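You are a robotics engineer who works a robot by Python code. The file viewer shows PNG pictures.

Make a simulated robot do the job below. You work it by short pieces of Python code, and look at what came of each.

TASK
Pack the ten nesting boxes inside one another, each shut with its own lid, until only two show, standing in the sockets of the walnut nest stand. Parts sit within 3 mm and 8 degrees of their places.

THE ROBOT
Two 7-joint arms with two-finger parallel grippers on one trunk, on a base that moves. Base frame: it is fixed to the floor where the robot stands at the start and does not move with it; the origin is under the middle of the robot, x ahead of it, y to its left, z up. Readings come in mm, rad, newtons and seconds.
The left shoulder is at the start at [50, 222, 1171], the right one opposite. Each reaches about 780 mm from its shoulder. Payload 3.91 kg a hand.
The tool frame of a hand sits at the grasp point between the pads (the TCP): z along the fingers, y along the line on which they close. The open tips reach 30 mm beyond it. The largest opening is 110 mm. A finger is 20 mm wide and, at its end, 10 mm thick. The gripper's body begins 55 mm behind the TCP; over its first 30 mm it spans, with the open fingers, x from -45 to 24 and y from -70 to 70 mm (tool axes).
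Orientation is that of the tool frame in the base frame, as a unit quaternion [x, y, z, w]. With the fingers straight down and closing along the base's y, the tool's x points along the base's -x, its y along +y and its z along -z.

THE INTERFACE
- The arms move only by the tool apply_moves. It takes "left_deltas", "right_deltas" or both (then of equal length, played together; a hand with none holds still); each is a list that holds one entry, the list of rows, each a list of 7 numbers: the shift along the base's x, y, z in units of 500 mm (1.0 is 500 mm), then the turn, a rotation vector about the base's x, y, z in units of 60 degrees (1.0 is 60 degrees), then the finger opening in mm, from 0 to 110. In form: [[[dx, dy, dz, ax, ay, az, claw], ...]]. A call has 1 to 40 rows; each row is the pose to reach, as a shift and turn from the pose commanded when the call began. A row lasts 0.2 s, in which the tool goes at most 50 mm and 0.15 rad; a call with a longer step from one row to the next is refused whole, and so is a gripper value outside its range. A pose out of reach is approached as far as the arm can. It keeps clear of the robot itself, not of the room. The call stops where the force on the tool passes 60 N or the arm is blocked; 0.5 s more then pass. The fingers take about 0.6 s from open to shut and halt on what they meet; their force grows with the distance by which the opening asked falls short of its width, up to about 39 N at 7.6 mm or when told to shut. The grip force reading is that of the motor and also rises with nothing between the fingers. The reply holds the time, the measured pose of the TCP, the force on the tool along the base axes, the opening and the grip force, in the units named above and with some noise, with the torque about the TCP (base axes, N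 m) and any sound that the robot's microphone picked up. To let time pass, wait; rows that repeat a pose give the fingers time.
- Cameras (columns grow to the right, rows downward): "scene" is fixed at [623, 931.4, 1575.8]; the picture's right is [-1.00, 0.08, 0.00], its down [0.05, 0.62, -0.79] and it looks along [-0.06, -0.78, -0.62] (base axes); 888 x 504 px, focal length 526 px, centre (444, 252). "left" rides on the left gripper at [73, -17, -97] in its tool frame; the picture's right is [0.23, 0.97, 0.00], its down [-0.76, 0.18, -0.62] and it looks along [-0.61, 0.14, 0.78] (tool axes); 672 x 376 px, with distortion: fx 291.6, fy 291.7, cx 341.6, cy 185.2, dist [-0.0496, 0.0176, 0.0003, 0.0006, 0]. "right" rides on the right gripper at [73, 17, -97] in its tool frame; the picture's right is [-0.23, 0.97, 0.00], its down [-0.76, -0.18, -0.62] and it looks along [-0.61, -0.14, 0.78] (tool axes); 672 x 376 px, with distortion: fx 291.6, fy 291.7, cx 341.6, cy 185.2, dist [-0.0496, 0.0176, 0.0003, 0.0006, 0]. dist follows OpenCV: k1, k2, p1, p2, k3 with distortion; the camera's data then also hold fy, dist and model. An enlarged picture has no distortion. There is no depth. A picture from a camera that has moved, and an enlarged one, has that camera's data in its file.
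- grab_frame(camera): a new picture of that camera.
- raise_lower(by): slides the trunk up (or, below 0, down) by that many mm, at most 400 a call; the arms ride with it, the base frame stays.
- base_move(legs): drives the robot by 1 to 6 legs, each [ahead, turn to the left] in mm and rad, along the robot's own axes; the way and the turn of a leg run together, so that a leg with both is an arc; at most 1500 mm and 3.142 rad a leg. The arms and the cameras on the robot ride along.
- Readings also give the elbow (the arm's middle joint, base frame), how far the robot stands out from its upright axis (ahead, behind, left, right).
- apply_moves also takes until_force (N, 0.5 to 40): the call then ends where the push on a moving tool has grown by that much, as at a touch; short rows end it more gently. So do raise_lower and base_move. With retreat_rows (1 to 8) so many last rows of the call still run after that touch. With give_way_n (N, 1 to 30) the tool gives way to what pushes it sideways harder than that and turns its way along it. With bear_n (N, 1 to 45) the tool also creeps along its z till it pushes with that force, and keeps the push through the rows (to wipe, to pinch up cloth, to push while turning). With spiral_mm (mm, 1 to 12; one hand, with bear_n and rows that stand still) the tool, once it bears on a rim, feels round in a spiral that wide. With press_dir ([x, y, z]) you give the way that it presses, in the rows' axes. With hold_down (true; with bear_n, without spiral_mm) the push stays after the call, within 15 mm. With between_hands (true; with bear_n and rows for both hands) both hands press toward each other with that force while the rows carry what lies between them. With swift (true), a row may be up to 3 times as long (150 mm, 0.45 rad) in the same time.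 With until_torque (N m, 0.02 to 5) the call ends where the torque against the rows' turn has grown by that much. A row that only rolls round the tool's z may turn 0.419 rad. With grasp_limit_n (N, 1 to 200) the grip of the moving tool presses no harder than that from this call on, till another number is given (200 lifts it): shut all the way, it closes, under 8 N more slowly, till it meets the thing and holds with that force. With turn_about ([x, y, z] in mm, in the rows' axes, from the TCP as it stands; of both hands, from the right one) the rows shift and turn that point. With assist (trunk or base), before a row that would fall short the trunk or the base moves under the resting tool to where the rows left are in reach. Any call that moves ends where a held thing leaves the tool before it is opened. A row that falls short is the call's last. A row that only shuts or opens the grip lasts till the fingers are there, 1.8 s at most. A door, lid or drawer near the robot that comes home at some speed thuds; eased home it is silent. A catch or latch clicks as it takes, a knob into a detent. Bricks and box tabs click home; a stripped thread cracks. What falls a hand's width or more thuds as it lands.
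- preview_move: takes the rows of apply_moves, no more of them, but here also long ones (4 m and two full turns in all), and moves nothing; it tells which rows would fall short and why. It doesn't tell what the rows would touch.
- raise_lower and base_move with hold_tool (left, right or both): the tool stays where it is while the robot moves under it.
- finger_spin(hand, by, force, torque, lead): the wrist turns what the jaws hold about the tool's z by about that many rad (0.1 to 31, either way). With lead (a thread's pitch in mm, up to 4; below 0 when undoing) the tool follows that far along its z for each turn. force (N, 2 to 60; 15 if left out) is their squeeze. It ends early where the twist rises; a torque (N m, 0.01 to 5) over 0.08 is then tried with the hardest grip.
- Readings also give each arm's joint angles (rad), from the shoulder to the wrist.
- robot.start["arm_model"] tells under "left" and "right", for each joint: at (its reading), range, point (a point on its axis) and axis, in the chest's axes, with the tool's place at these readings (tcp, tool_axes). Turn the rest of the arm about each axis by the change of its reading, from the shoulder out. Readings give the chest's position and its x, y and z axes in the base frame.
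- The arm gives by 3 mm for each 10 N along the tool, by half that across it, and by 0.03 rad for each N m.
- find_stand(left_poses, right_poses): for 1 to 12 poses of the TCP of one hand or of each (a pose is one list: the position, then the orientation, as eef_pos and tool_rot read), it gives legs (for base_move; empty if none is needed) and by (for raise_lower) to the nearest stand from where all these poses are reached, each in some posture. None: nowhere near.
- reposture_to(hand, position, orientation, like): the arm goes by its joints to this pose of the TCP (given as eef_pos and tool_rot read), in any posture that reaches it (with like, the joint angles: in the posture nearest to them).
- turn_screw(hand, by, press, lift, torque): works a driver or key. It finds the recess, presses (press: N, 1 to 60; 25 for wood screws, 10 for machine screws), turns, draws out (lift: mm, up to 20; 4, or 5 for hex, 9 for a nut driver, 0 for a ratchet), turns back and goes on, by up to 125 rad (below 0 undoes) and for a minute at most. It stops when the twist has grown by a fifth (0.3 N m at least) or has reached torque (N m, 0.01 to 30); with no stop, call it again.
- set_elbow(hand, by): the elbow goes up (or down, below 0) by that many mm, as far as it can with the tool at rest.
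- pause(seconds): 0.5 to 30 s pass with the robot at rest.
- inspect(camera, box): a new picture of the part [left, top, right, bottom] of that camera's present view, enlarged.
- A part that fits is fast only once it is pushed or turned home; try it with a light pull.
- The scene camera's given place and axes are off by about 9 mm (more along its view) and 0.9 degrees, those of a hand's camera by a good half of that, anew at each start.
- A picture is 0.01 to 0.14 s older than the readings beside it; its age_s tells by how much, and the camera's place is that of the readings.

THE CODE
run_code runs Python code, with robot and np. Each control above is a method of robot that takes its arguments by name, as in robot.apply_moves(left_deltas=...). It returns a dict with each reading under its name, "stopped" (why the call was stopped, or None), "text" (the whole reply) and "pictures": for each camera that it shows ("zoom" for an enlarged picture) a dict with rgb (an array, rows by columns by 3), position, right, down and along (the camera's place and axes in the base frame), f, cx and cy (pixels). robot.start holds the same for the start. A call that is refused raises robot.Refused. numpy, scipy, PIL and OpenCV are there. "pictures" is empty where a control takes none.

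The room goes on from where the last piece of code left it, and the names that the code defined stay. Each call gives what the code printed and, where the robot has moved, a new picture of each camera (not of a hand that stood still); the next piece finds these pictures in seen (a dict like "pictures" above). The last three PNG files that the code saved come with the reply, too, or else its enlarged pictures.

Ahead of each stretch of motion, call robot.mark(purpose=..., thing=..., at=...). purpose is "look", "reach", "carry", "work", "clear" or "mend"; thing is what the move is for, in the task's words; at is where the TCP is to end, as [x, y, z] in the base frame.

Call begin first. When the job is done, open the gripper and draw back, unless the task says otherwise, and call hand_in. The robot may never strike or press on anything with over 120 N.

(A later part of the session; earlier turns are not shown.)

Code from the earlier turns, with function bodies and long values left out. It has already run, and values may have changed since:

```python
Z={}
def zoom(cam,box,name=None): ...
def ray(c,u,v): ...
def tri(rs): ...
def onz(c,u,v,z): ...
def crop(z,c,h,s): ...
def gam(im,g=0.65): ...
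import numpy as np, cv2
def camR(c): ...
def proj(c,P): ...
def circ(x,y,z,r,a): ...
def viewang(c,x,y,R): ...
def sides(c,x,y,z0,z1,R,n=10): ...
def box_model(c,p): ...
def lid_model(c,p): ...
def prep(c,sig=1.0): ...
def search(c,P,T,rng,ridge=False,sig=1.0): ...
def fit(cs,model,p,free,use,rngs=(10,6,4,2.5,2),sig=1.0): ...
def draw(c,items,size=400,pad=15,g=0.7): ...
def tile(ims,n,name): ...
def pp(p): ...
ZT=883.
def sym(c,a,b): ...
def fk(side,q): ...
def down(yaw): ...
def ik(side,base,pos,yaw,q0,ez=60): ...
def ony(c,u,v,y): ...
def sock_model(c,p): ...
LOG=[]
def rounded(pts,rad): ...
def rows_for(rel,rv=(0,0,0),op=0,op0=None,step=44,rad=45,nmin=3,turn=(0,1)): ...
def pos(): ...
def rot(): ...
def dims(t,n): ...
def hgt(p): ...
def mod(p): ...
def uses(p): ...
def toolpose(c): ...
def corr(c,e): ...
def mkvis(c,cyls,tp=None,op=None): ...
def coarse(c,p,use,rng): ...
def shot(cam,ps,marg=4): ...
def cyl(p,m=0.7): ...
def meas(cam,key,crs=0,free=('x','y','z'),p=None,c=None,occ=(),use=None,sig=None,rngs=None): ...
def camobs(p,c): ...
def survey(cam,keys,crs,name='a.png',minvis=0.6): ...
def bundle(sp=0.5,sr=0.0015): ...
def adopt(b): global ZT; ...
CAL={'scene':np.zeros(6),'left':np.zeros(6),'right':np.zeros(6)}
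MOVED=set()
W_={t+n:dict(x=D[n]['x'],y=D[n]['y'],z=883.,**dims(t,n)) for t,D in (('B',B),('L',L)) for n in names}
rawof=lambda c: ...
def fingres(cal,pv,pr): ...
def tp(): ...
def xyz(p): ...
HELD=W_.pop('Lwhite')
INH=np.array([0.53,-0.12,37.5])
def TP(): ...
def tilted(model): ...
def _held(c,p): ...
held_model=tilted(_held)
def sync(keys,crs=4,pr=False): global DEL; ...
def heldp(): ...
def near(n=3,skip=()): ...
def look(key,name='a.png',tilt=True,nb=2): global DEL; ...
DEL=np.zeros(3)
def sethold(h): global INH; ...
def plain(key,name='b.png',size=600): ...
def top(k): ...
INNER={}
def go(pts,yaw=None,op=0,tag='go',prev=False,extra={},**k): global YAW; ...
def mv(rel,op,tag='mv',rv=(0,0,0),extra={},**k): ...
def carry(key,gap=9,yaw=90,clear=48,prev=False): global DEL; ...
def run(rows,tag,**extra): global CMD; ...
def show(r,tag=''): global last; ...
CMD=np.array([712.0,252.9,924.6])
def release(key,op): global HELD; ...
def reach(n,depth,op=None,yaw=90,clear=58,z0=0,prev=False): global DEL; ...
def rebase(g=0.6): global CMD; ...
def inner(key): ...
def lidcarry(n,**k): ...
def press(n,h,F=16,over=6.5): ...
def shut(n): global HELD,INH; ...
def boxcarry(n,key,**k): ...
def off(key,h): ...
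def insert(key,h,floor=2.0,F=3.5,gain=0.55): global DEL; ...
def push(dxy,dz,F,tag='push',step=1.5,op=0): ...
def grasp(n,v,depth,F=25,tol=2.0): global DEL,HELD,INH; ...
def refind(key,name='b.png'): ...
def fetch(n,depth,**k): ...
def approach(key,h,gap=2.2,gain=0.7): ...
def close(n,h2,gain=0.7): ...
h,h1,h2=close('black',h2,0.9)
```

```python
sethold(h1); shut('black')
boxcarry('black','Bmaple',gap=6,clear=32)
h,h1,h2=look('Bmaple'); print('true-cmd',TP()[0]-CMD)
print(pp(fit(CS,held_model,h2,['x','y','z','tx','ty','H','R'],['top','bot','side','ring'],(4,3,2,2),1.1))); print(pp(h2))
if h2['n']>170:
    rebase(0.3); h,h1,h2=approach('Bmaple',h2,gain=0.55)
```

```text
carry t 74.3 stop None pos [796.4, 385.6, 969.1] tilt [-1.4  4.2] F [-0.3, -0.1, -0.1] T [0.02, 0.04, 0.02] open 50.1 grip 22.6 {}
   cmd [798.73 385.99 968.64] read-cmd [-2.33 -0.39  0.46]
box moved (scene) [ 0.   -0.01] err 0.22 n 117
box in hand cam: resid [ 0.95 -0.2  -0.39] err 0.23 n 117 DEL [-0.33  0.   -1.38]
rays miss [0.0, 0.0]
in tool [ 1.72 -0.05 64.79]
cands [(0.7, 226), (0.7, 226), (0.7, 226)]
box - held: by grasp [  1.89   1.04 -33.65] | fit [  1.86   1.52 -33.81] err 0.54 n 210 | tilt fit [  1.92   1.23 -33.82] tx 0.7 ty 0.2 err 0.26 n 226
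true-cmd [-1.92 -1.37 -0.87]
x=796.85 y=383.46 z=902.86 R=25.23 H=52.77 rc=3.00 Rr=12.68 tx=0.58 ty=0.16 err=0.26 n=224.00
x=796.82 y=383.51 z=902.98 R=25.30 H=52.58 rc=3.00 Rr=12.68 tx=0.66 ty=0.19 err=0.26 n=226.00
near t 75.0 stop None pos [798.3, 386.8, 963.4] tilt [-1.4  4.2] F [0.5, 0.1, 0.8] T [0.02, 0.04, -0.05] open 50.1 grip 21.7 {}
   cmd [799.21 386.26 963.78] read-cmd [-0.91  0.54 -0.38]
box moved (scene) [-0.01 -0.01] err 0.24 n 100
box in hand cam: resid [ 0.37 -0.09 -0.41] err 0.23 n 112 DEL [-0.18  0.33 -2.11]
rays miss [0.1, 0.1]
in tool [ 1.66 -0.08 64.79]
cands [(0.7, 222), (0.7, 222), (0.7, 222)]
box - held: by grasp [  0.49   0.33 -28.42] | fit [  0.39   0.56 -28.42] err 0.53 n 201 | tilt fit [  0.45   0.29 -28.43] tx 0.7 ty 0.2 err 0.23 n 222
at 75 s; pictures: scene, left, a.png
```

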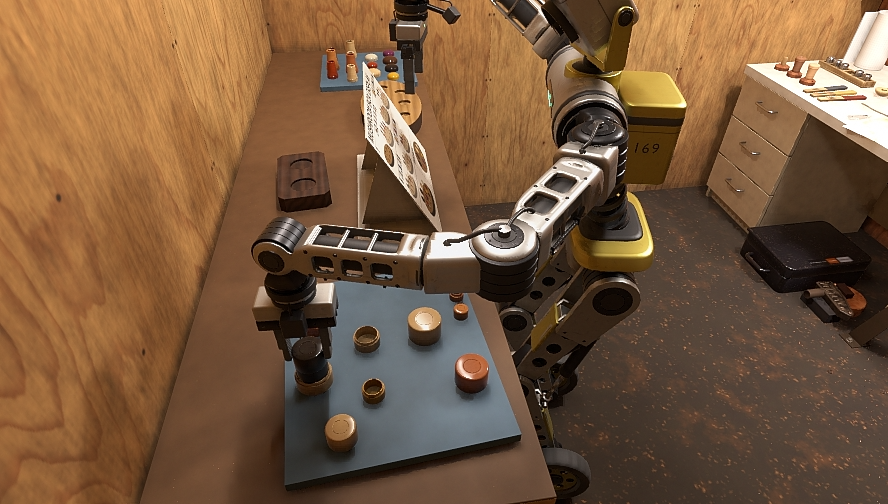

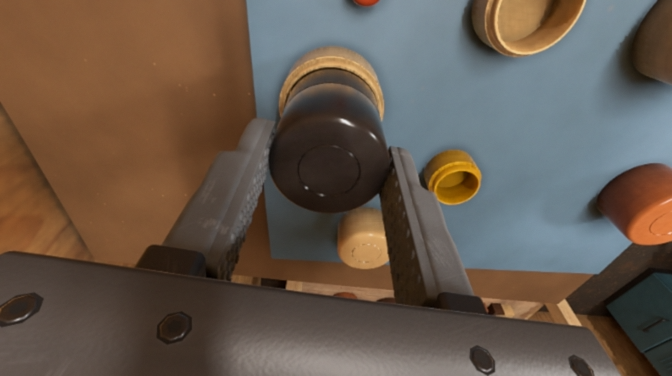

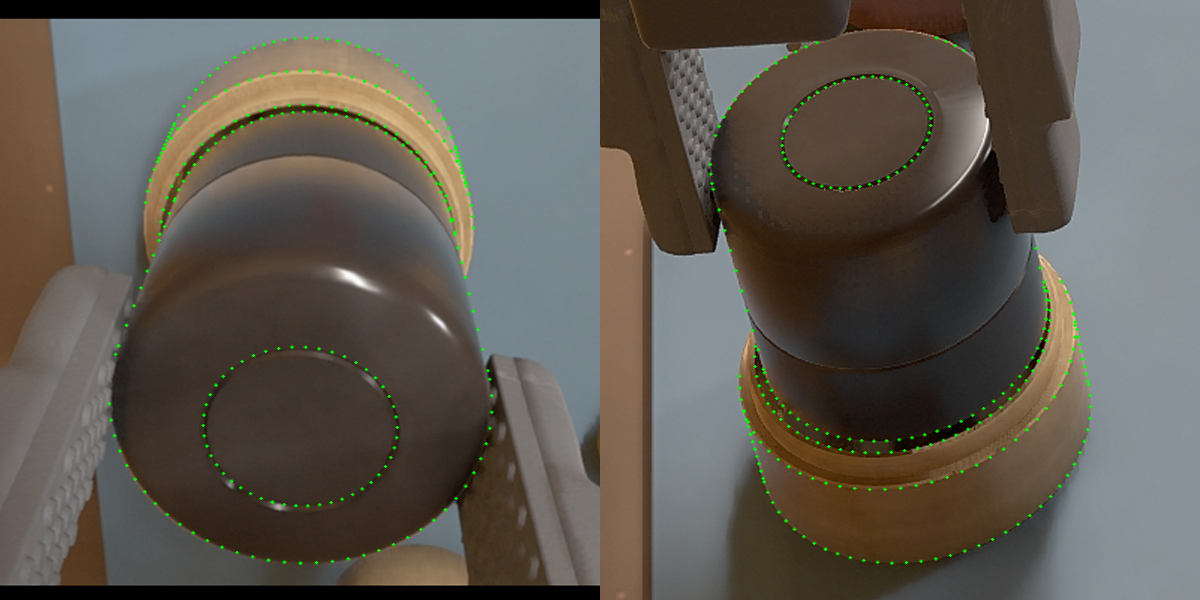

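```python
HELD['H']=52.8
e=insert('Bmaple',h2); plain('Bmaple','c.png')
def release(key,op):
    global HELD
    robot.mark(purpose='clear',thing='shut nesting box',at=list(map(float,CMD)))
    if key[0]=='B': INNER[key]=HELD['H']+2.7
    r=run([[0,0,0,0,0,0,op]],'open'); HELD=None; return r
def fetch(n,depth,gap=7,**k):
    key='B'+n; release(key,2*HELD['R']+9)
    v=reach(n,depth,z0=INNER[key]+4,**k); refind(key); rebase(0.3)
    grasp(n,v,depth); lidcarry(n,gap=gap)
    out=look(key); print('true-cmd',TP()[0]-CMD); return out
if e<3: h,h1,h2=fetch('maple',23)
```

```text
insert t 77.2 stop None pos [798.2, 388.3, 938.0] tilt [-1.4  4.2] F [0.4, -0.2, 2.5] T [0.01, 0.0, 0.03] open 50.1 grip 21.6 {}
   cmd [799.46 386.42 936.35] read-cmd [-1.26  1.88  1.65]
needed 26.4 went 25.4; bottom over base 2.6
open t 77.8 stop None pos [800.1, 387.6, 936.6] tilt [-1.4  4.2] F [0.5, 0.4, -1.1] T [0.0, -0.02, -0.03] open 59.7 grip 0.1 {}
   cmd [799.46 386.42 936.35] read-cmd [0.64 1.18 0.25]
reach t 80.2 stop None pos [610.8, 294.3, 913.4] tilt [-1.4  4.2] F [0.0, 0.3, 0.0] T [-0.02, 0.0, -0.03] open 71.9 grip 0.1 {}
   cmd [612.59 293.88 915.3 ] read-cmd [-1.79  0.42 -1.9 ]
lid in tool [ 0.02 -1.89 44.22] depth 23.9 err 0.19 n 131
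true-cmd [-1.82 -0.05 -1.91]
refind Bmaple [0.23 0.99] err 0.15 n 126
inner off [-0.18 -0.64] n 84
grip t 81.1 stop None pos [611.9, 294.0, 916.0] tilt [-1.4  4.2] F [0.1, -0.2, -0.3] T [-0.03, -0.02, -0.03] open 58.1 grip 23.4 {}
   cmd [613.56 293.36 916.41] read-cmd [-1.66  0.64 -0.41]
INH [ 0.71 -0.26 44.71] err 0.41 n 71
carry t 83.5 stop None pos [798.3, 389.4, 978.3] tilt [-1.4  4.2] F [1.6, -0.6, -0.1] T [0.0, 0.03, 0.01] open 58.1 grip 23.8 {}
   cmd [798.71 386.42 977.87] read-cmd [-0.41  2.98  0.43]
box moved (scene) [-0.02  0.  ] err 0.24 n 118
box in hand cam: resid [ 0.55 -0.41 -0.67] err 0.14 n 108 DEL [-0.46  0.83 -1.78]
rays miss [0.0, 0.0]
in tool [ 0.54 -0.09 45.96]
cands [(0.4, 204), (0.4, 205), (0.4, 205)]
box - held: by grasp [  0.94  -3.59 -62.28] | fit [  1.1   -3.76 -61.03] err 0.41 n 202 | tilt fit [  1.11  -3.88 -60.84] tx 0.4 ty 0.0 err 0.35 n 205
true-cmd [-0.98  3.51 -1.71]
at 84 s; pictures: scene, left, c.png, b.png, a.png
```

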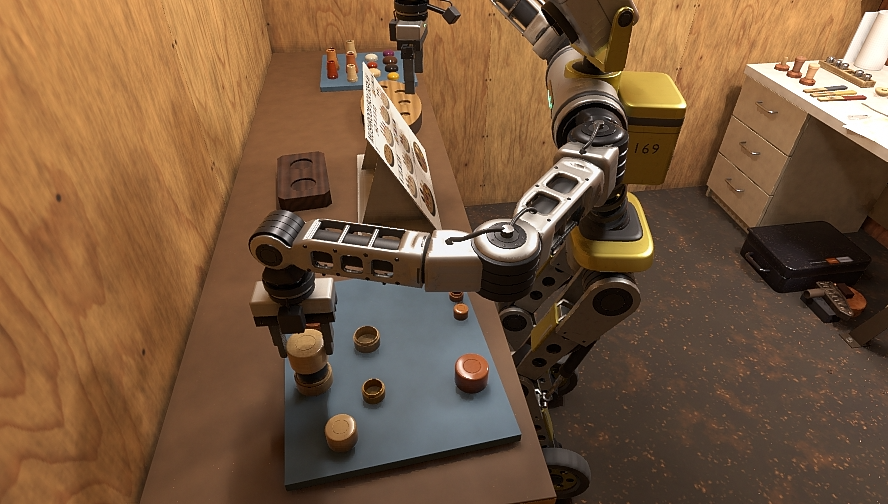

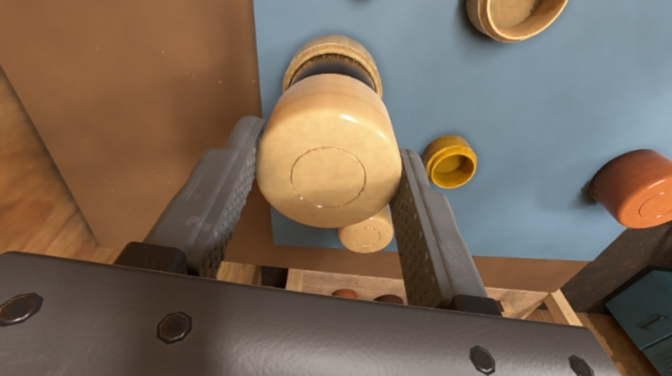

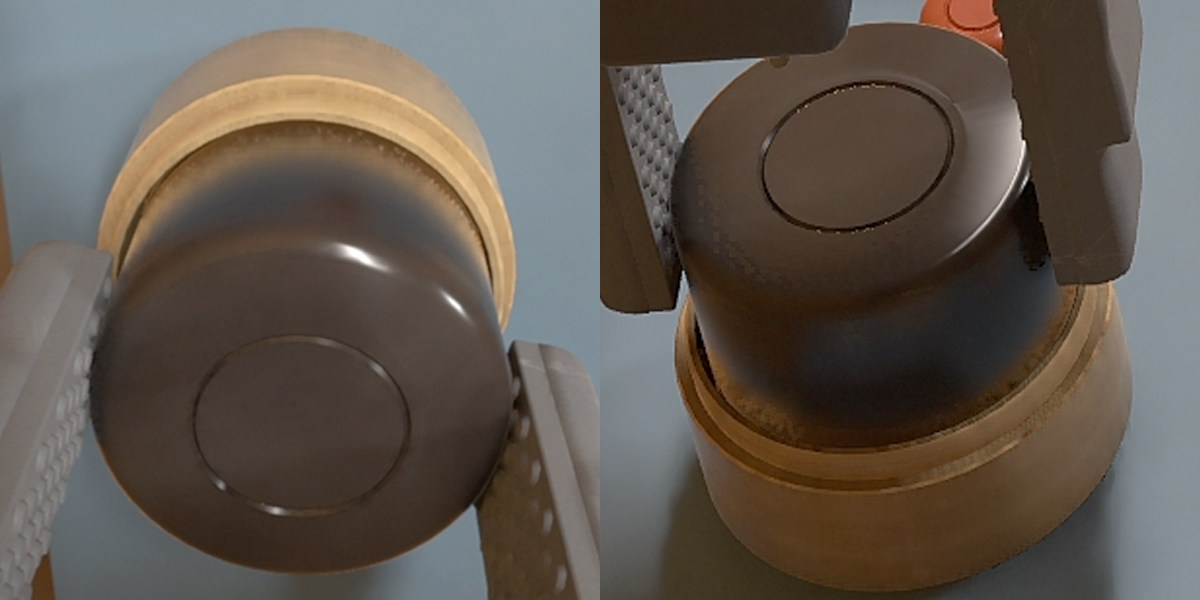

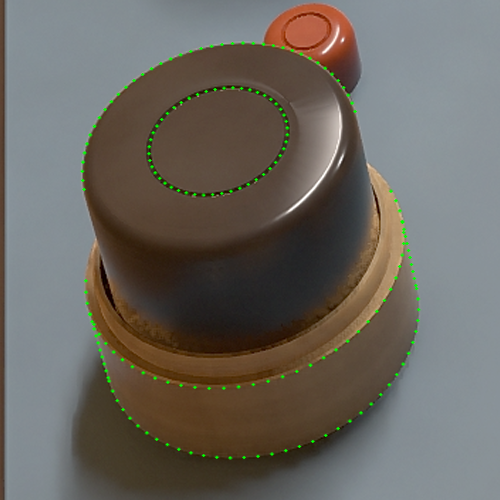

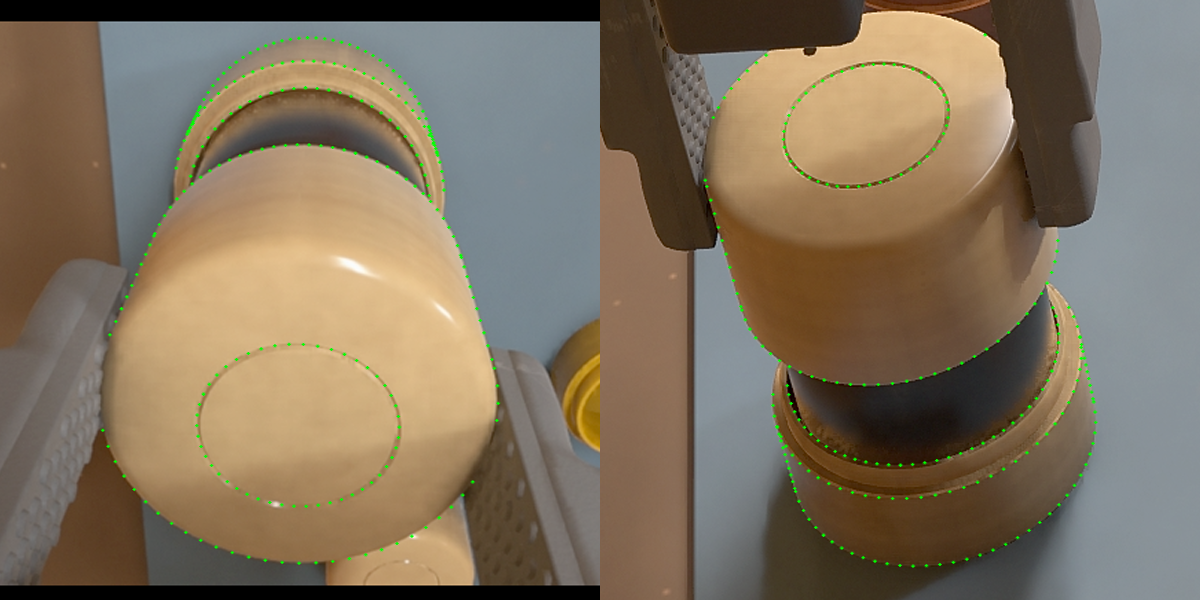

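```python
def approach(key,h,gap=2.2,gain=0.6):
    sethold(h); q=W_[key]; d=xyz(q)-xyz(h); room=-d[2]-top(key)-1; d[2]+=hgt(q)+gap
    assert np.hypot(*d[:2])<7 and -50<d[2]<0.5,d
    if d[2]<-9:
        z1=-np.clip(room/2,0.5,3); n=int(np.ceil((z1-d[2])/5.5)); g=gain+(max(gain,0.82)-gain)*np.exp(-np.arange(n+1)/2.5)
        run([[a*d[0]/500,a*d[1]/500,z/500,0,0,0,0] for a,z in zip(g,np.linspace(z1,d[2],n+1))],'near')
    else: mv(d*[gain,gain,1],0,'near',nmin=2)
    return look(key,tilt=True,nb=1)
rebase(0.3)
h,h1,h2=close('maple',h2,0.62)
```

```text
near t 85.4 stop None pos [800.3, 384.4, 945.1] tilt [ 0. -0.] F [-0.4, -0.3, -1.5] T [0.01, -0.03, 0.02] open 58.1 grip 23.5 {}
   cmd [799.12 385.   945.74] read-cmd [ 1.18 -0.6  -0.64]
box moved (scene) [ 0.34 -0.05] err 0.20 n 66
box in hand cam: resid [-0.02 -0.49 -0.38] err 0.09 n 50 DEL [-0.47  0.34 -2.15]
rays miss [0.1, 0.1]
in tool [ 0.61  0.09 46.46]
cands [(1.1, 130), (1.5, 126), (4.2, 204)]
box - held: by grasp [ -1.02   1.48 -30.01] | fit [ -0.85   1.67 -29.71] err 0.63 n 116 | tilt fit [ -1.04  -0.56 -30.25] tx 4.2 ty -0.1 err 0.34 n 204
press t 87.4 stop None pos [798.6, 386.3, 937.7] tilt [ 8.5 -5.6] F [0.3, 2.0, 11.1] T [-0.15, -0.05, 0.0] open 58.1 grip 24.2 {'heard': 'snap'}
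   cmd [798.39 384.61 930.96] read-cmd [0.21 1.69 6.74]
box moved (scene) [ 0.19 -0.14] err 0.29 n 42
box in hand cam: resid [0.86 0.3  0.77] err 0.29 n 80 DEL [ 0.39  0.65 -1.38]
rays miss [0.0, 0.0]
in tool [-0.05  0.11 45.84]
cands [(0.5, 192)]
box - held: by grasp [  0.03  -1.23 -22.75] | fit [  0.24   0.34 -22.82] err 0.62 n 164 | tilt fit [  0.03   0.2  -22.83] tx 0.5 ty -0.6 err 0.43 n 192
at 87 s; pictures: scene, left, a.png, b.png
```

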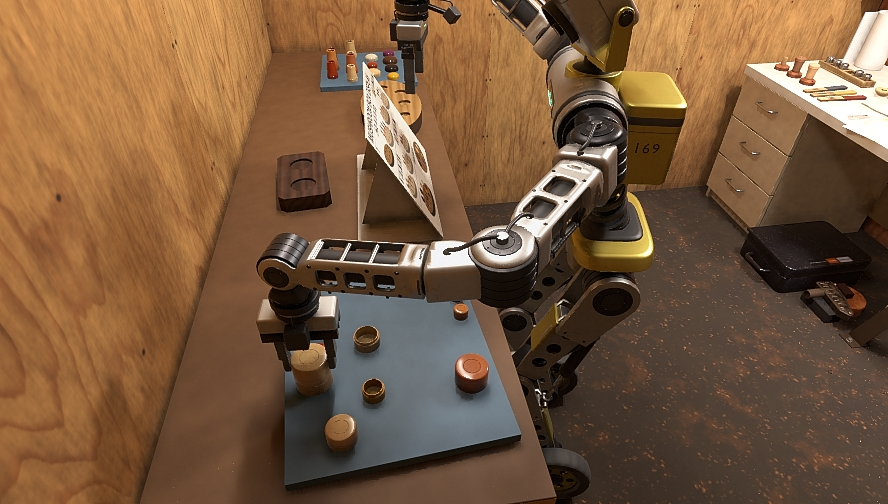

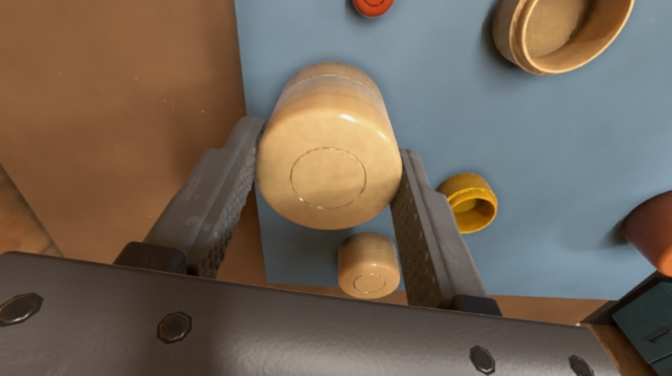

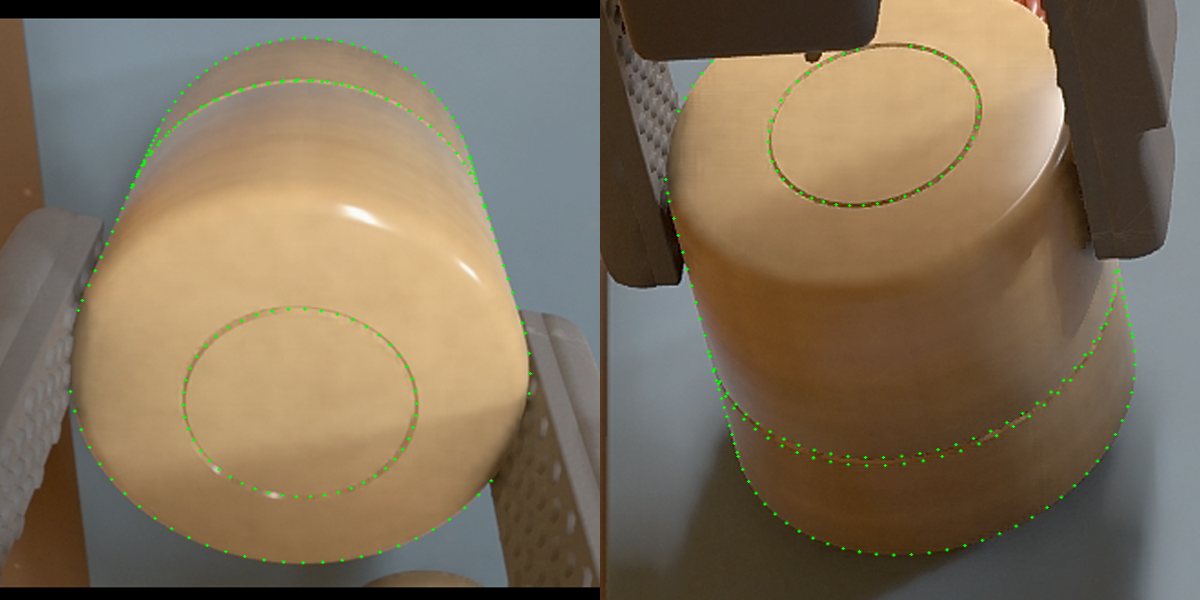

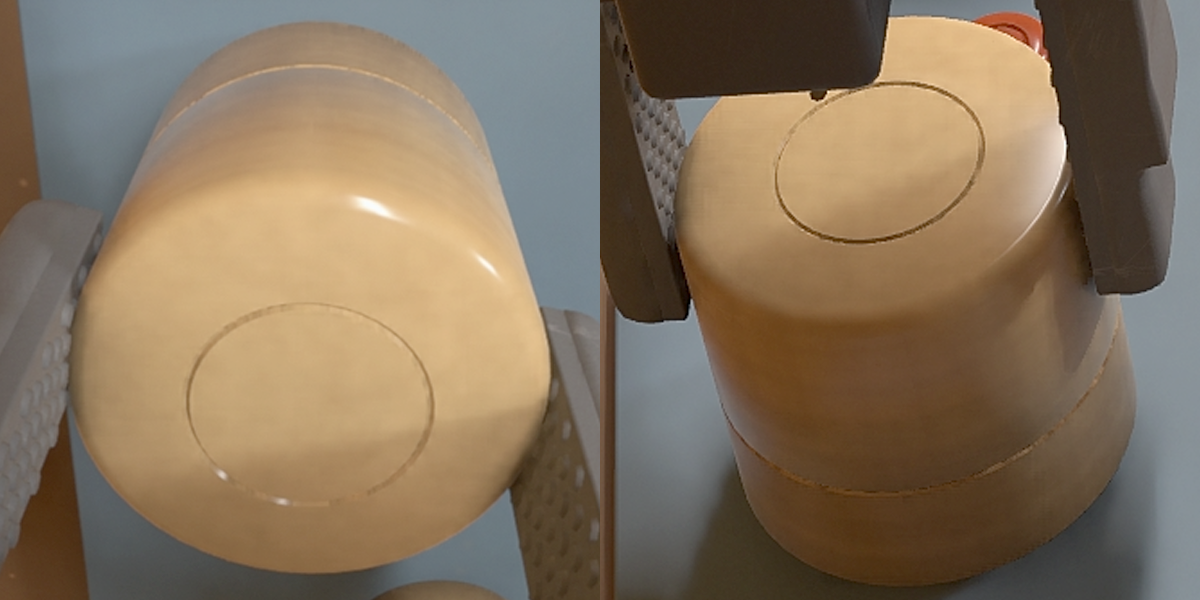

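```python
sethold(h2); shut('maple'); print(INH,HELD['H'])
cst=corr(Z['st'],CAL['scene']); csg=corr(Z['sg'],CAL['scene']); cs4=corr(Z['s4'],CAL['scene'])
a=onz(cs4,754,450,ZT); zt=ony(cs4,752,481,a[1])[2]; print('table',zt)
a=onz(cst,349,448,zt); zs=ony(cst,331,366,a[1])[2]; print('stand top',a,zs)
a=onz(csg,578,477,zt+3); print('sign foot',a); pt=ony(csg,381,222,a[1]+8); print('sign top',pt,onz(csg,376,30,pt[2]))
SIGN=(pt,onz(csg,376,30,pt[2]))
for key,uv,R in [('Smaple',(446,277),30.6),('Sterra',(436,155),28.3)]:
    P=onz(cst,*uv,zs+0.5)
    p=fit(cst,sock_model,dict(x=P[0],y=P[1],z=float(zs+0.5),R=R,ch=1.5,d=7),['x','y','R','ch','d'],['rim','ch','floor'],(3,2,2,1.5)); print(pp(p)); p.pop('obs'); W_[key]=p
    v=xyz(p)[:2]-[237.6,1.1]; print('radius',np.hypot(*v),'angle',np.arctan2(v[1],v[0]))
v=TP()[0][:2]-[237.6,1.1]; print('hand radius',np.hypot(*v),'angle',np.arctan2(v[1],v[0]),last['left_elbow'],last['trunk travel left (down, up)'])
zoom('scene',[240,150,660,400],'arm')
```

```text
[-0.19 -0.1  68.16] 60.46
table 852.15309765293
stand top [ 927.91 -136.38  852.15] 891.6795149771593
sign foot [558.03   0.9  855.15]
sign top [ 709.26    8.9  1115.93] [ 731.75 -412.11 1115.93]
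x=890.94 y=-200.44 z=892.18 R=30.30 ch=1.53 d=6.91 err=0.08 n=130.00
radius 683.7247073027918 angle -0.2992186513502224
x=909.10 y=-303.01 z=892.18 R=28.02 ch=1.53 d=6.91 err=0.06 n=127.00
radius 737.1561853002434 angle -0.4252520509258096
hand radius 680.3676062330271 angle 0.6002917212313474 [518.1, 440.9, 1145.6] [-413.0, 69.0]
at 87 s; pictures: arm.png
```

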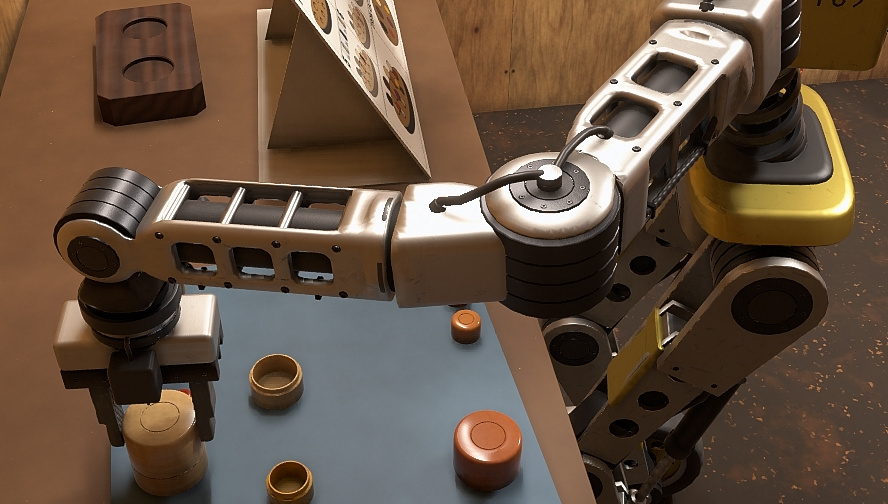

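```python
q=W_['Smaple']
robot.mark(purpose='carry',thing='first packed nest of boxes',at=list(map(float,xyz(q)+[0,0,INH[2]-7])))
r=robot.raise_lower(by=65); show(r,'raise'); print(r['left_elbow'],r['chest position'])
assert r['stopped'] is None and r['left_opening']>55
DEL=np.array([0,0,-1.]); plain(None,'c.png')
m=meas('scene',None,4,p=heldp(),free=('x','y')); print('nest in the air',xyz(m[0])-xyz(heldp()),m[0]['n'],m[0]['vis'])
r=robot.set_elbow(hand='left',by=70); show(r,'elbow'); print(r['left_elbow'],r['left_joint angles'])
assert r['left_elbow'][2]>1240 and r['left_eef_pos'][2]>985
v=TP()[0][:2]-np.array(r['chest position'][:2]); s=xyz(q)[:2]-np.array(r['chest position'][:2]); ang=float(np.arctan2(s[1],s[0])-np.arctan2(v[1],v[0])); print(ang)
```

```text
raise t 88.8 stop None pos [799.2, 385.2, 996.5] tilt [-1.4 -1.4] F [-0.3, -0.2, -0.3] T [0.02, -0.02, 0.0] open 58.0 grip 23.2 {}
[518.7, 439.5, 1212.0] [238.7, 0.4, 1236.3]
nest in the air [ 0.78 -1.14  0.  ] 58 0.7708333333333334
elbow t 90.5 stop None pos [798.0, 385.1, 997.3] tilt [ 0. -0.] F [-0.2, 0.0, -2.3] T [0.01, 0.0, 0.0] open 58.0 grip 23.3 {}
[528.3, 427.2, 1283.0] [1.937, 1.023, -2.365, 1.204, -1.203, 1.208, -1.353]
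-0.8980682323389089
at 91 s; pictures: scene, right, left, c.png
```

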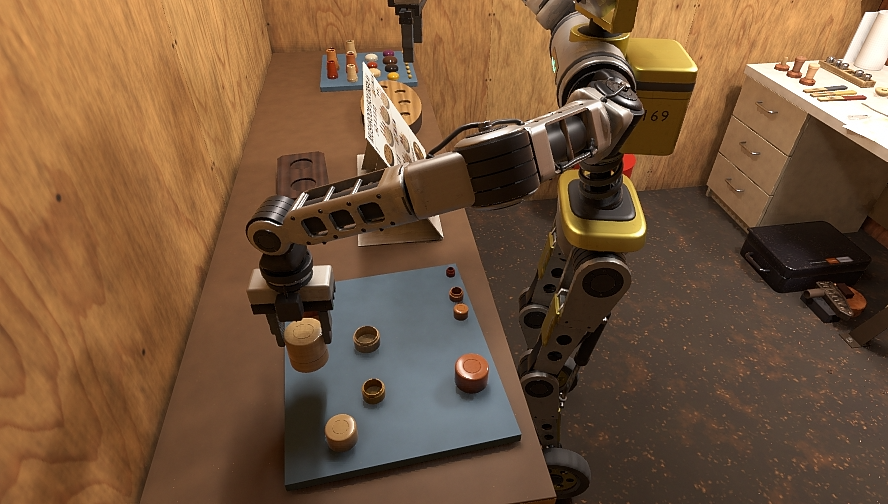

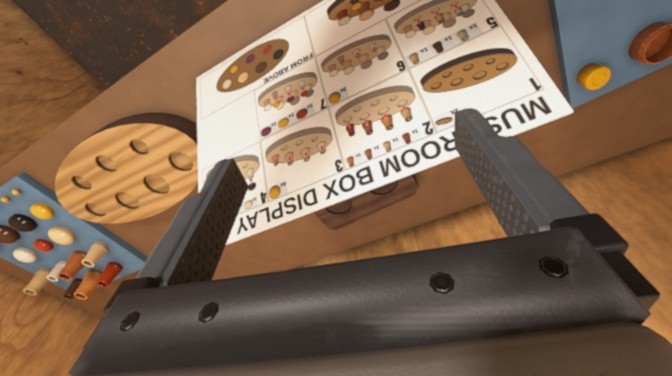

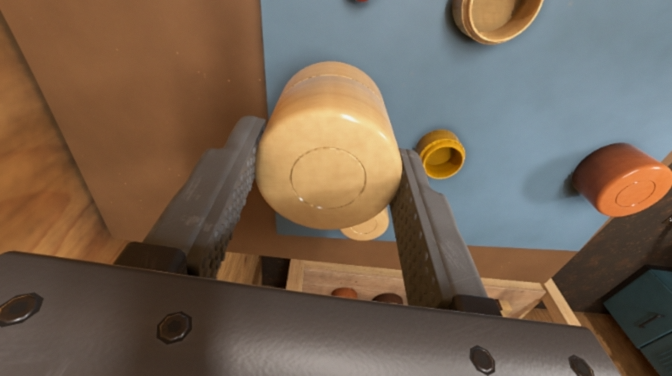

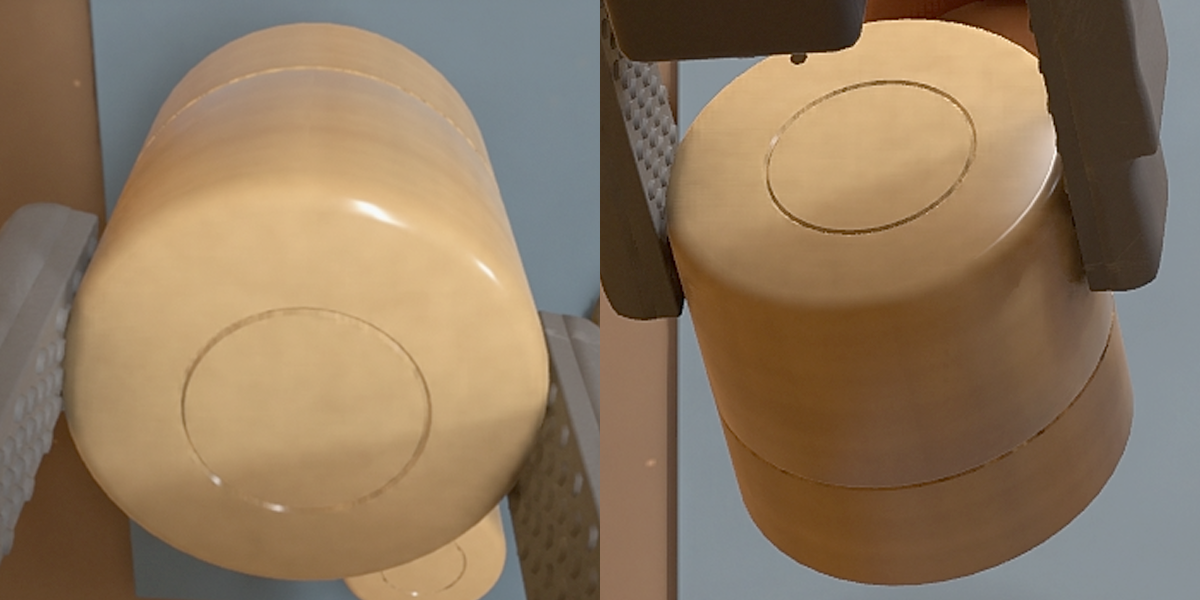

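```python
r=robot.base_move(legs=[[0,ang]]); show(r,'turn'); print(r['robot x, y, heading'],r['chest position'],r['left_elbow'],r['right_eef_pos'])
t,Rm=TP(); print(t,np.degrees(np.arctan2(-Rm[1,0],-Rm[0,0])))
plain('Smaple')
```

```text
turn t 93.3 stop None pos [888.0, -199.7, 997.8] tilt [-0.7  1.9] F [0.4, 0.1, -1.0] T [0.02, -0.03, -0.02] open 58.0 grip 24.1 {}
[240.1, 3.2, -1.079] [238.6, 0.4, 1236.3] [753.3, 34.4, 1280.2] [337.0, -391.6, 1248.0]
[ 888.39 -202.    996.81] 38.57462415664073
at 93 s; pictures: scene, right, left, b.png
```

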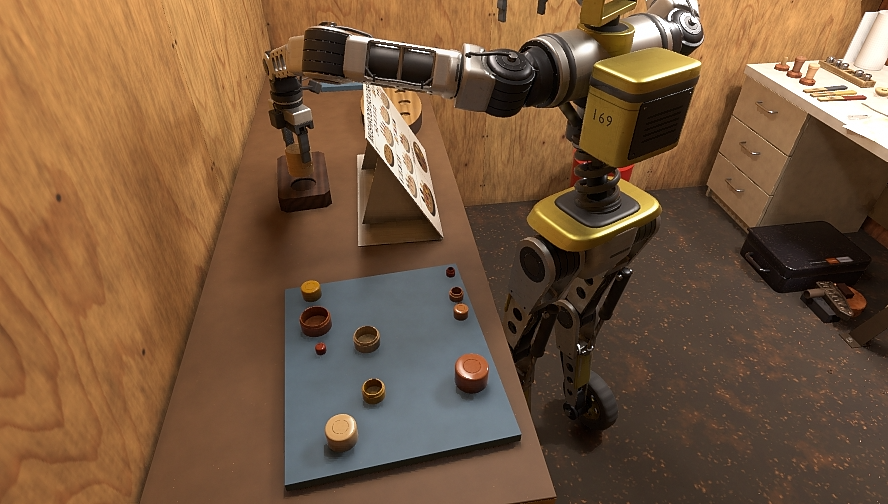

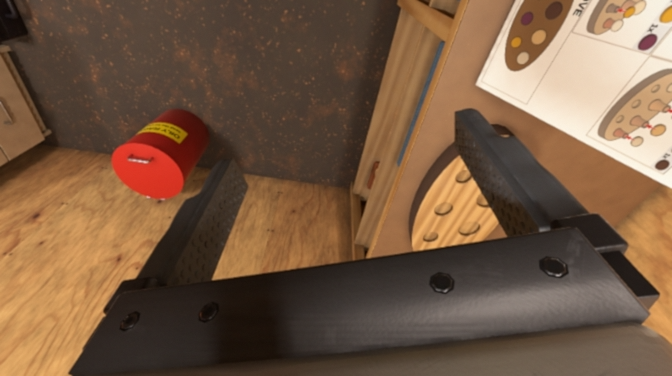

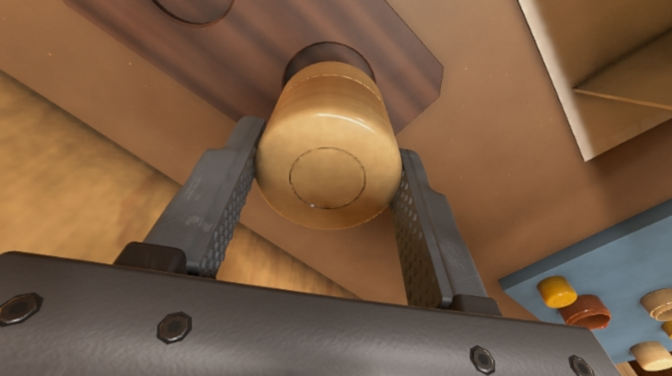

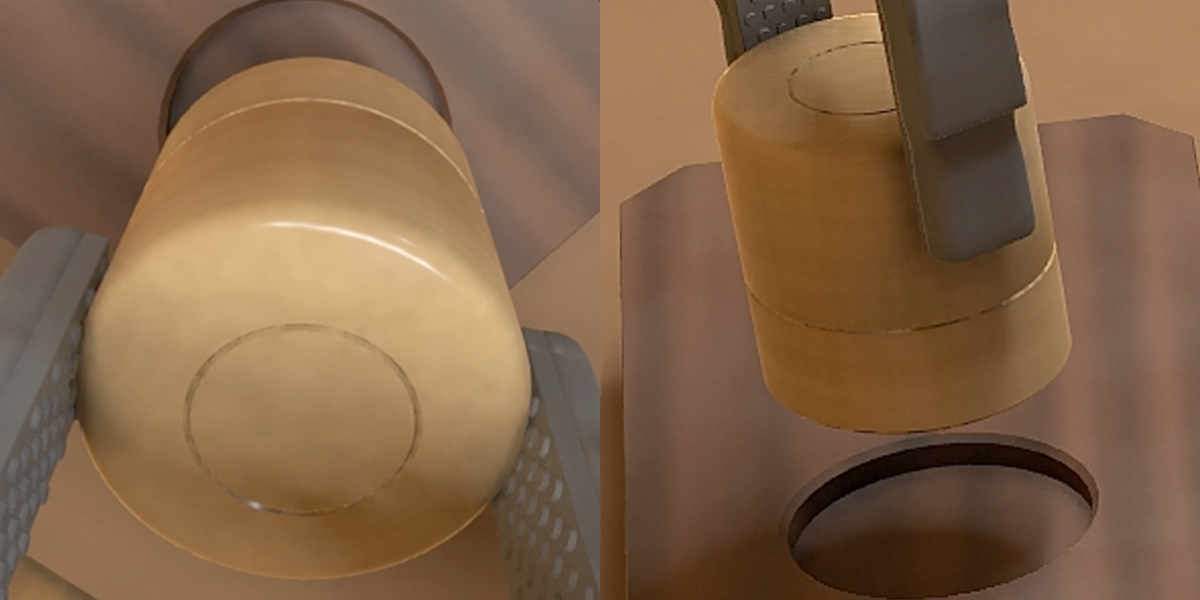

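```python
def sock_model(c,p):
    x,y,z,R=p['x'],p['y'],p['z'],p['R']; a0,w=viewang(c,x,y,R); E={}; d=c['position']-[x,y,z]; steep=d[2]>1.3*np.hypot(d[0],d[1])
    E['rim']=circ(x,y,z,R+p['ch'],a0+np.linspace(0,2*np.pi,96,endpoint=False))
    E['ch']=circ(x,y,z-p['ch'],R,a0+(np.linspace(0,2*np.pi,96,endpoint=False) if steep else np.pi+np.linspace(-1.5,1.5,96)))
    E['floor']=circ(x,y,z-p['d'],R,a0+np.pi+np.linspace(-1.2,1.2,30))
    return E
def looks(key,crs=5,name='a.png'):
    global DEL
    m=meas('left',key,crs,occ=[heldp()]); d=xyz(W_[key])-xyz(m[0]); print('socket in hand cam: resid',d,'err %.2f n %d'%(m[0]['err'],m[0]['n'])); im0=draw(m[1],[(sock_model,m[0],m[2])],600,25)
    DEL=DEL+d; h=dict(heldp(),tx=0,ty=0); cs=[]; t=TP(); use=['top','bot','side','ring']; rs=[]
    for cam in ('left','scene'):
        c=dict(shot(cam,[h,W_[key]],2)); c['vis']=mkvis(c,[cyl(q) for k,q in W_.items() if k[0]=='N'],t,last['left_opening']); cs.append(c)
        g=coarse(c,h,use,int(3*c['f']/np.linalg.norm(c['position']-xyz(h)))); g=fit(c,held_model,g,['x','y'],use,(4,3,2),1.1)
        dd=xyz(g)+[0,0,h['H']/2]-c['position']; rs.append((c['position'],dd/np.linalg.norm(dd)))
    P,miss=tri(rs); h1=dict(h,x=P[0],y=P[1],z=P[2]-h['H']/2); print('rays miss',miss)
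    h1=fit(cs,held_model,h1,['x','y','z'],use,(5,4,3,2,2),1.1); h2=fit(cs,held_model,h1,['x','y','z','tx','ty'],use,(4,3,2,2),1.1)
    print('DEL',DEL,'in tool',(xyz(h2)-t[0])@t[1])
    print('socket - held: by grasp',xyz(W_[key])-xyz(h),'| fit',xyz(W_[key])-xyz(h1),'n',h1['n'],'| tilt fit',xyz(W_[key])-xyz(h2),'tx %.1f ty %.1f err %.2f n %d'%(h2['tx'],h2['ty'],h2['err'],h2['n']))
    tile([im0]+[draw(c,[(held_model,h2,use)],600,45) for c in cs],3,name); return h,h1,h2
CMD=TP()[0].copy(); YAW=38.6
m=meas('left','Sterra',6); print('far socket',m and (xyz(W_['Sterra'])-xyz(m[0]),m[0]['n']))
h,h1,h2=looks('Smaple')
```

```text
far socket None
socket in hand cam: resid [-0.11  2.59  1.9 ] err 0.17 n 78
rays miss [0.1, 0.1]
DEL [-0.11  2.59  0.9 ] in tool [-0.59 -0.03 68.49]
socket - held: by grasp [  2.57  -1.08 -38.37] | fit [  2.38  -1.32 -38.12] n 174 | tilt fit [  2.3   -1.38 -38.04] tx 0.4 ty -0.4 err 0.36 n 181
at 93 s; pictures: a.png
```

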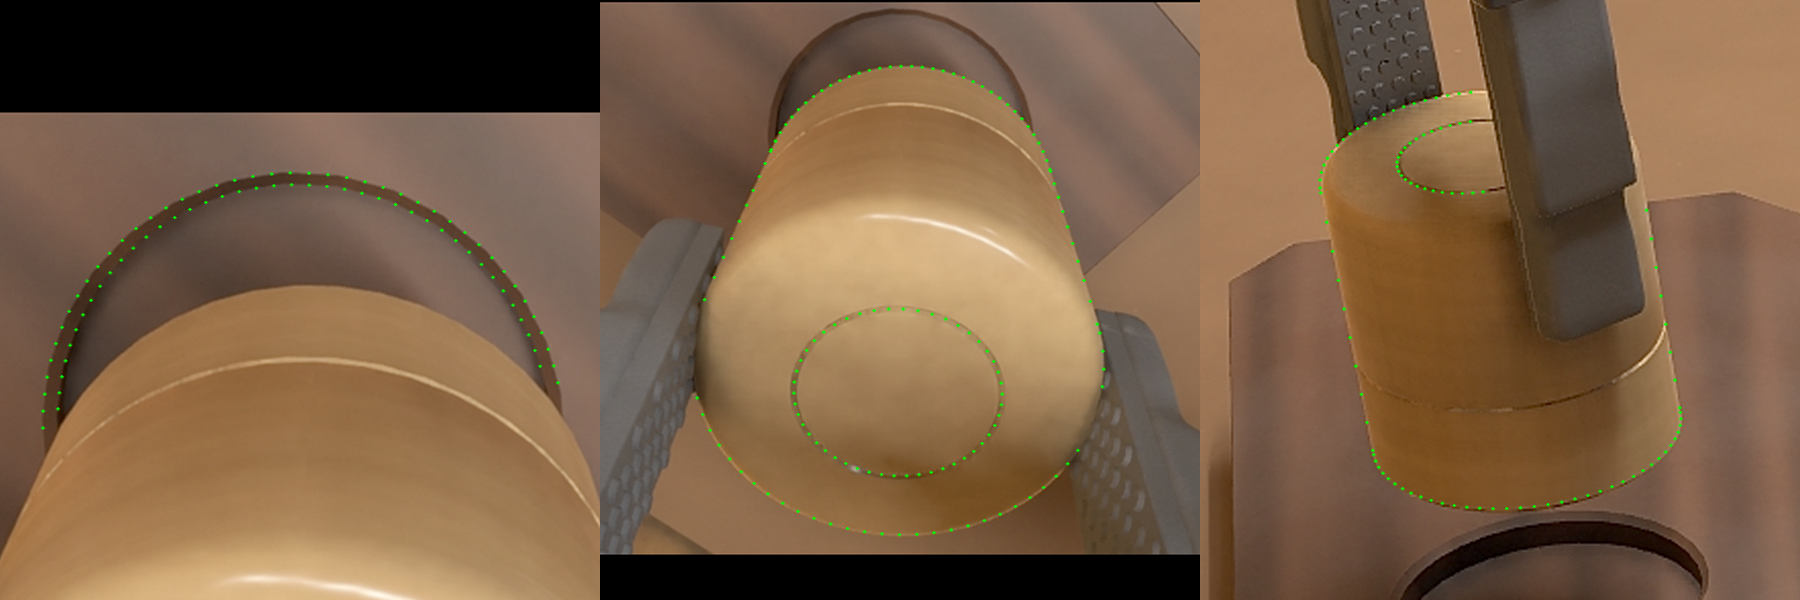

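```python
sethold(h2); CMD=TP()[0].copy()
mv([[1.9,-1.1,-12],[1.9,-1.1,-34]],0,'near',rad=8,step=12,nmin=4); print(last['left_elbow'])
h,h1,h2=looks('Smaple',3)
```

```text
near t 94.8 stop None pos [888.8, -199.4, 963.2] tilt [-0.7  1.9] F [-0.2, 0.4, -1.7] T [0.03, 0.0, 0.05] open 58.0 grip 23.6 {}
   cmd [ 890.19 -200.5   964.71] read-cmd [-1.39  1.1  -1.51]
[755.0, 37.0, 1250.5]
socket in hand cam: resid [0.12 0.02 1.43] err 0.22 n 72
rays miss [0.1, 0.1]
DEL [0.02 2.61 2.33] in tool [-0.65 -0.05 68.65]
socket - held: by grasp [ 1.22 -1.7  -4.75] | fit [ 1.25 -1.66 -4.63] n 173 | tilt fit [ 1.17 -1.72 -4.59] tx 0.5 ty -0.4 err 0.39 n 198
at 95 s; pictures: scene, left, a.png
```

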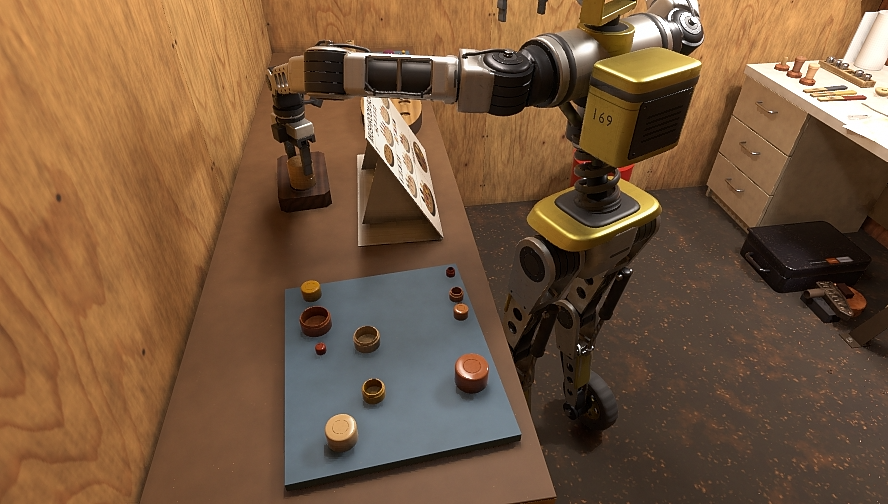

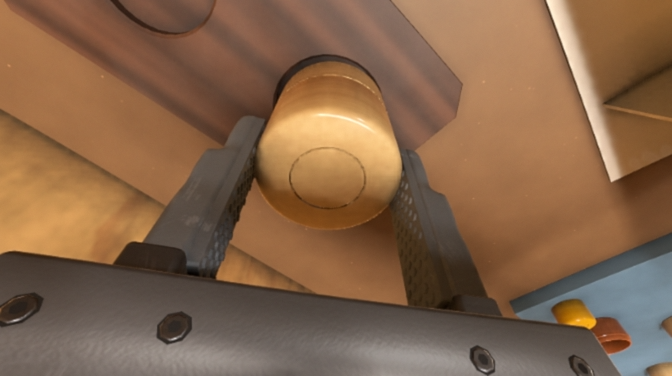

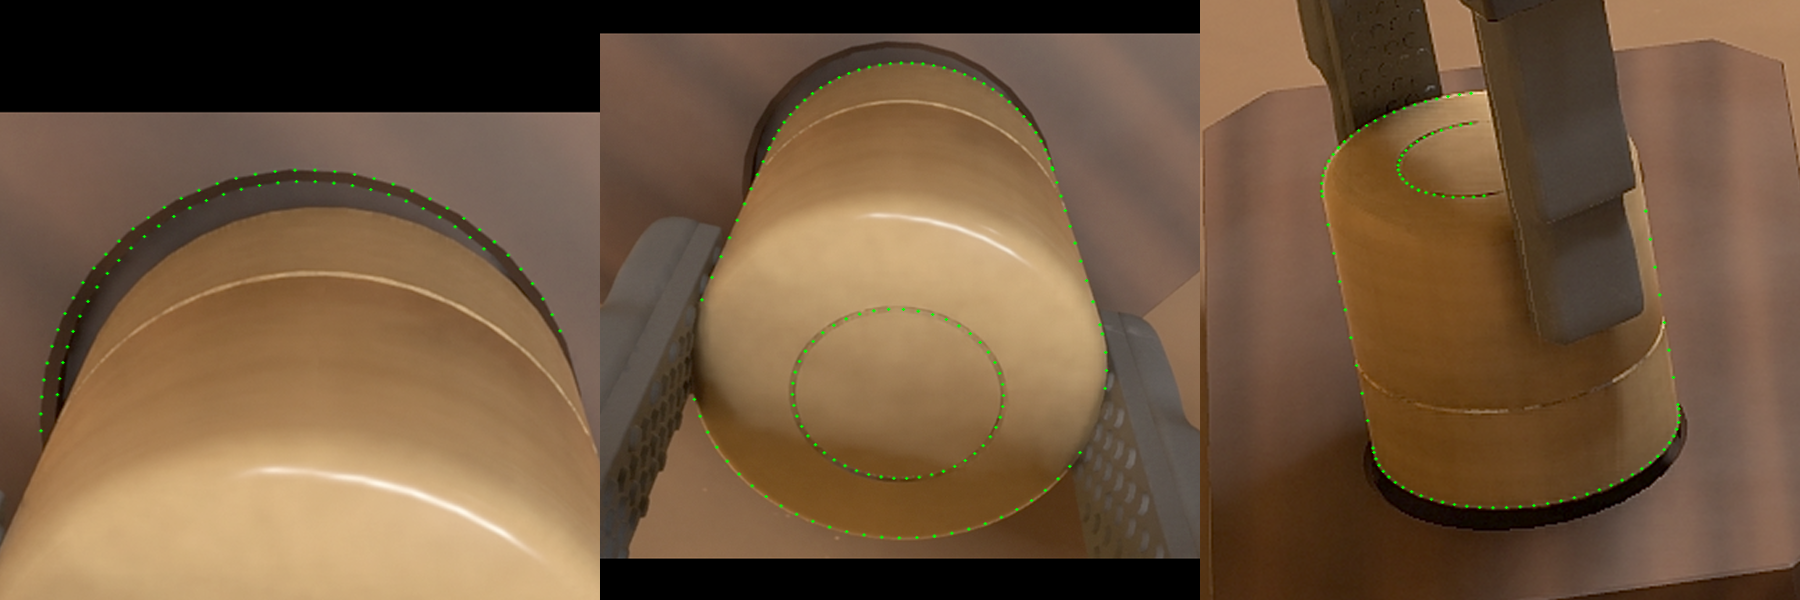

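```python
sethold(h2); z0=pos()[2]
push((0.85,-1.25),-14,8,'seat',step=2.2); print('went',z0-pos()[2],last['left_elbow'])
print('bottom over stand top',heldp()['z']-W_['Smaple']['z'])
plain('Smaple')
```

```text
seat t 96.9 stop stopped in row 7 (left hand): the force on the tool changed by as much as w pos [889.9, -203.0, 953.2] tilt [-0.7  1.9] F [-0.1, 0.1, -0.1] T [0.02, 0.0, 0.02] open 58.0 grip 23.8 {}
   cmd [ 891.04 -201.75  953.2 ] read-cmd [-1.14 -1.25  0.  ]
went 10.0 [752.3, 28.6, 1245.7]
bottom over stand top -4.019066786393864
at 97 s; pictures: scene, left, b.png
```

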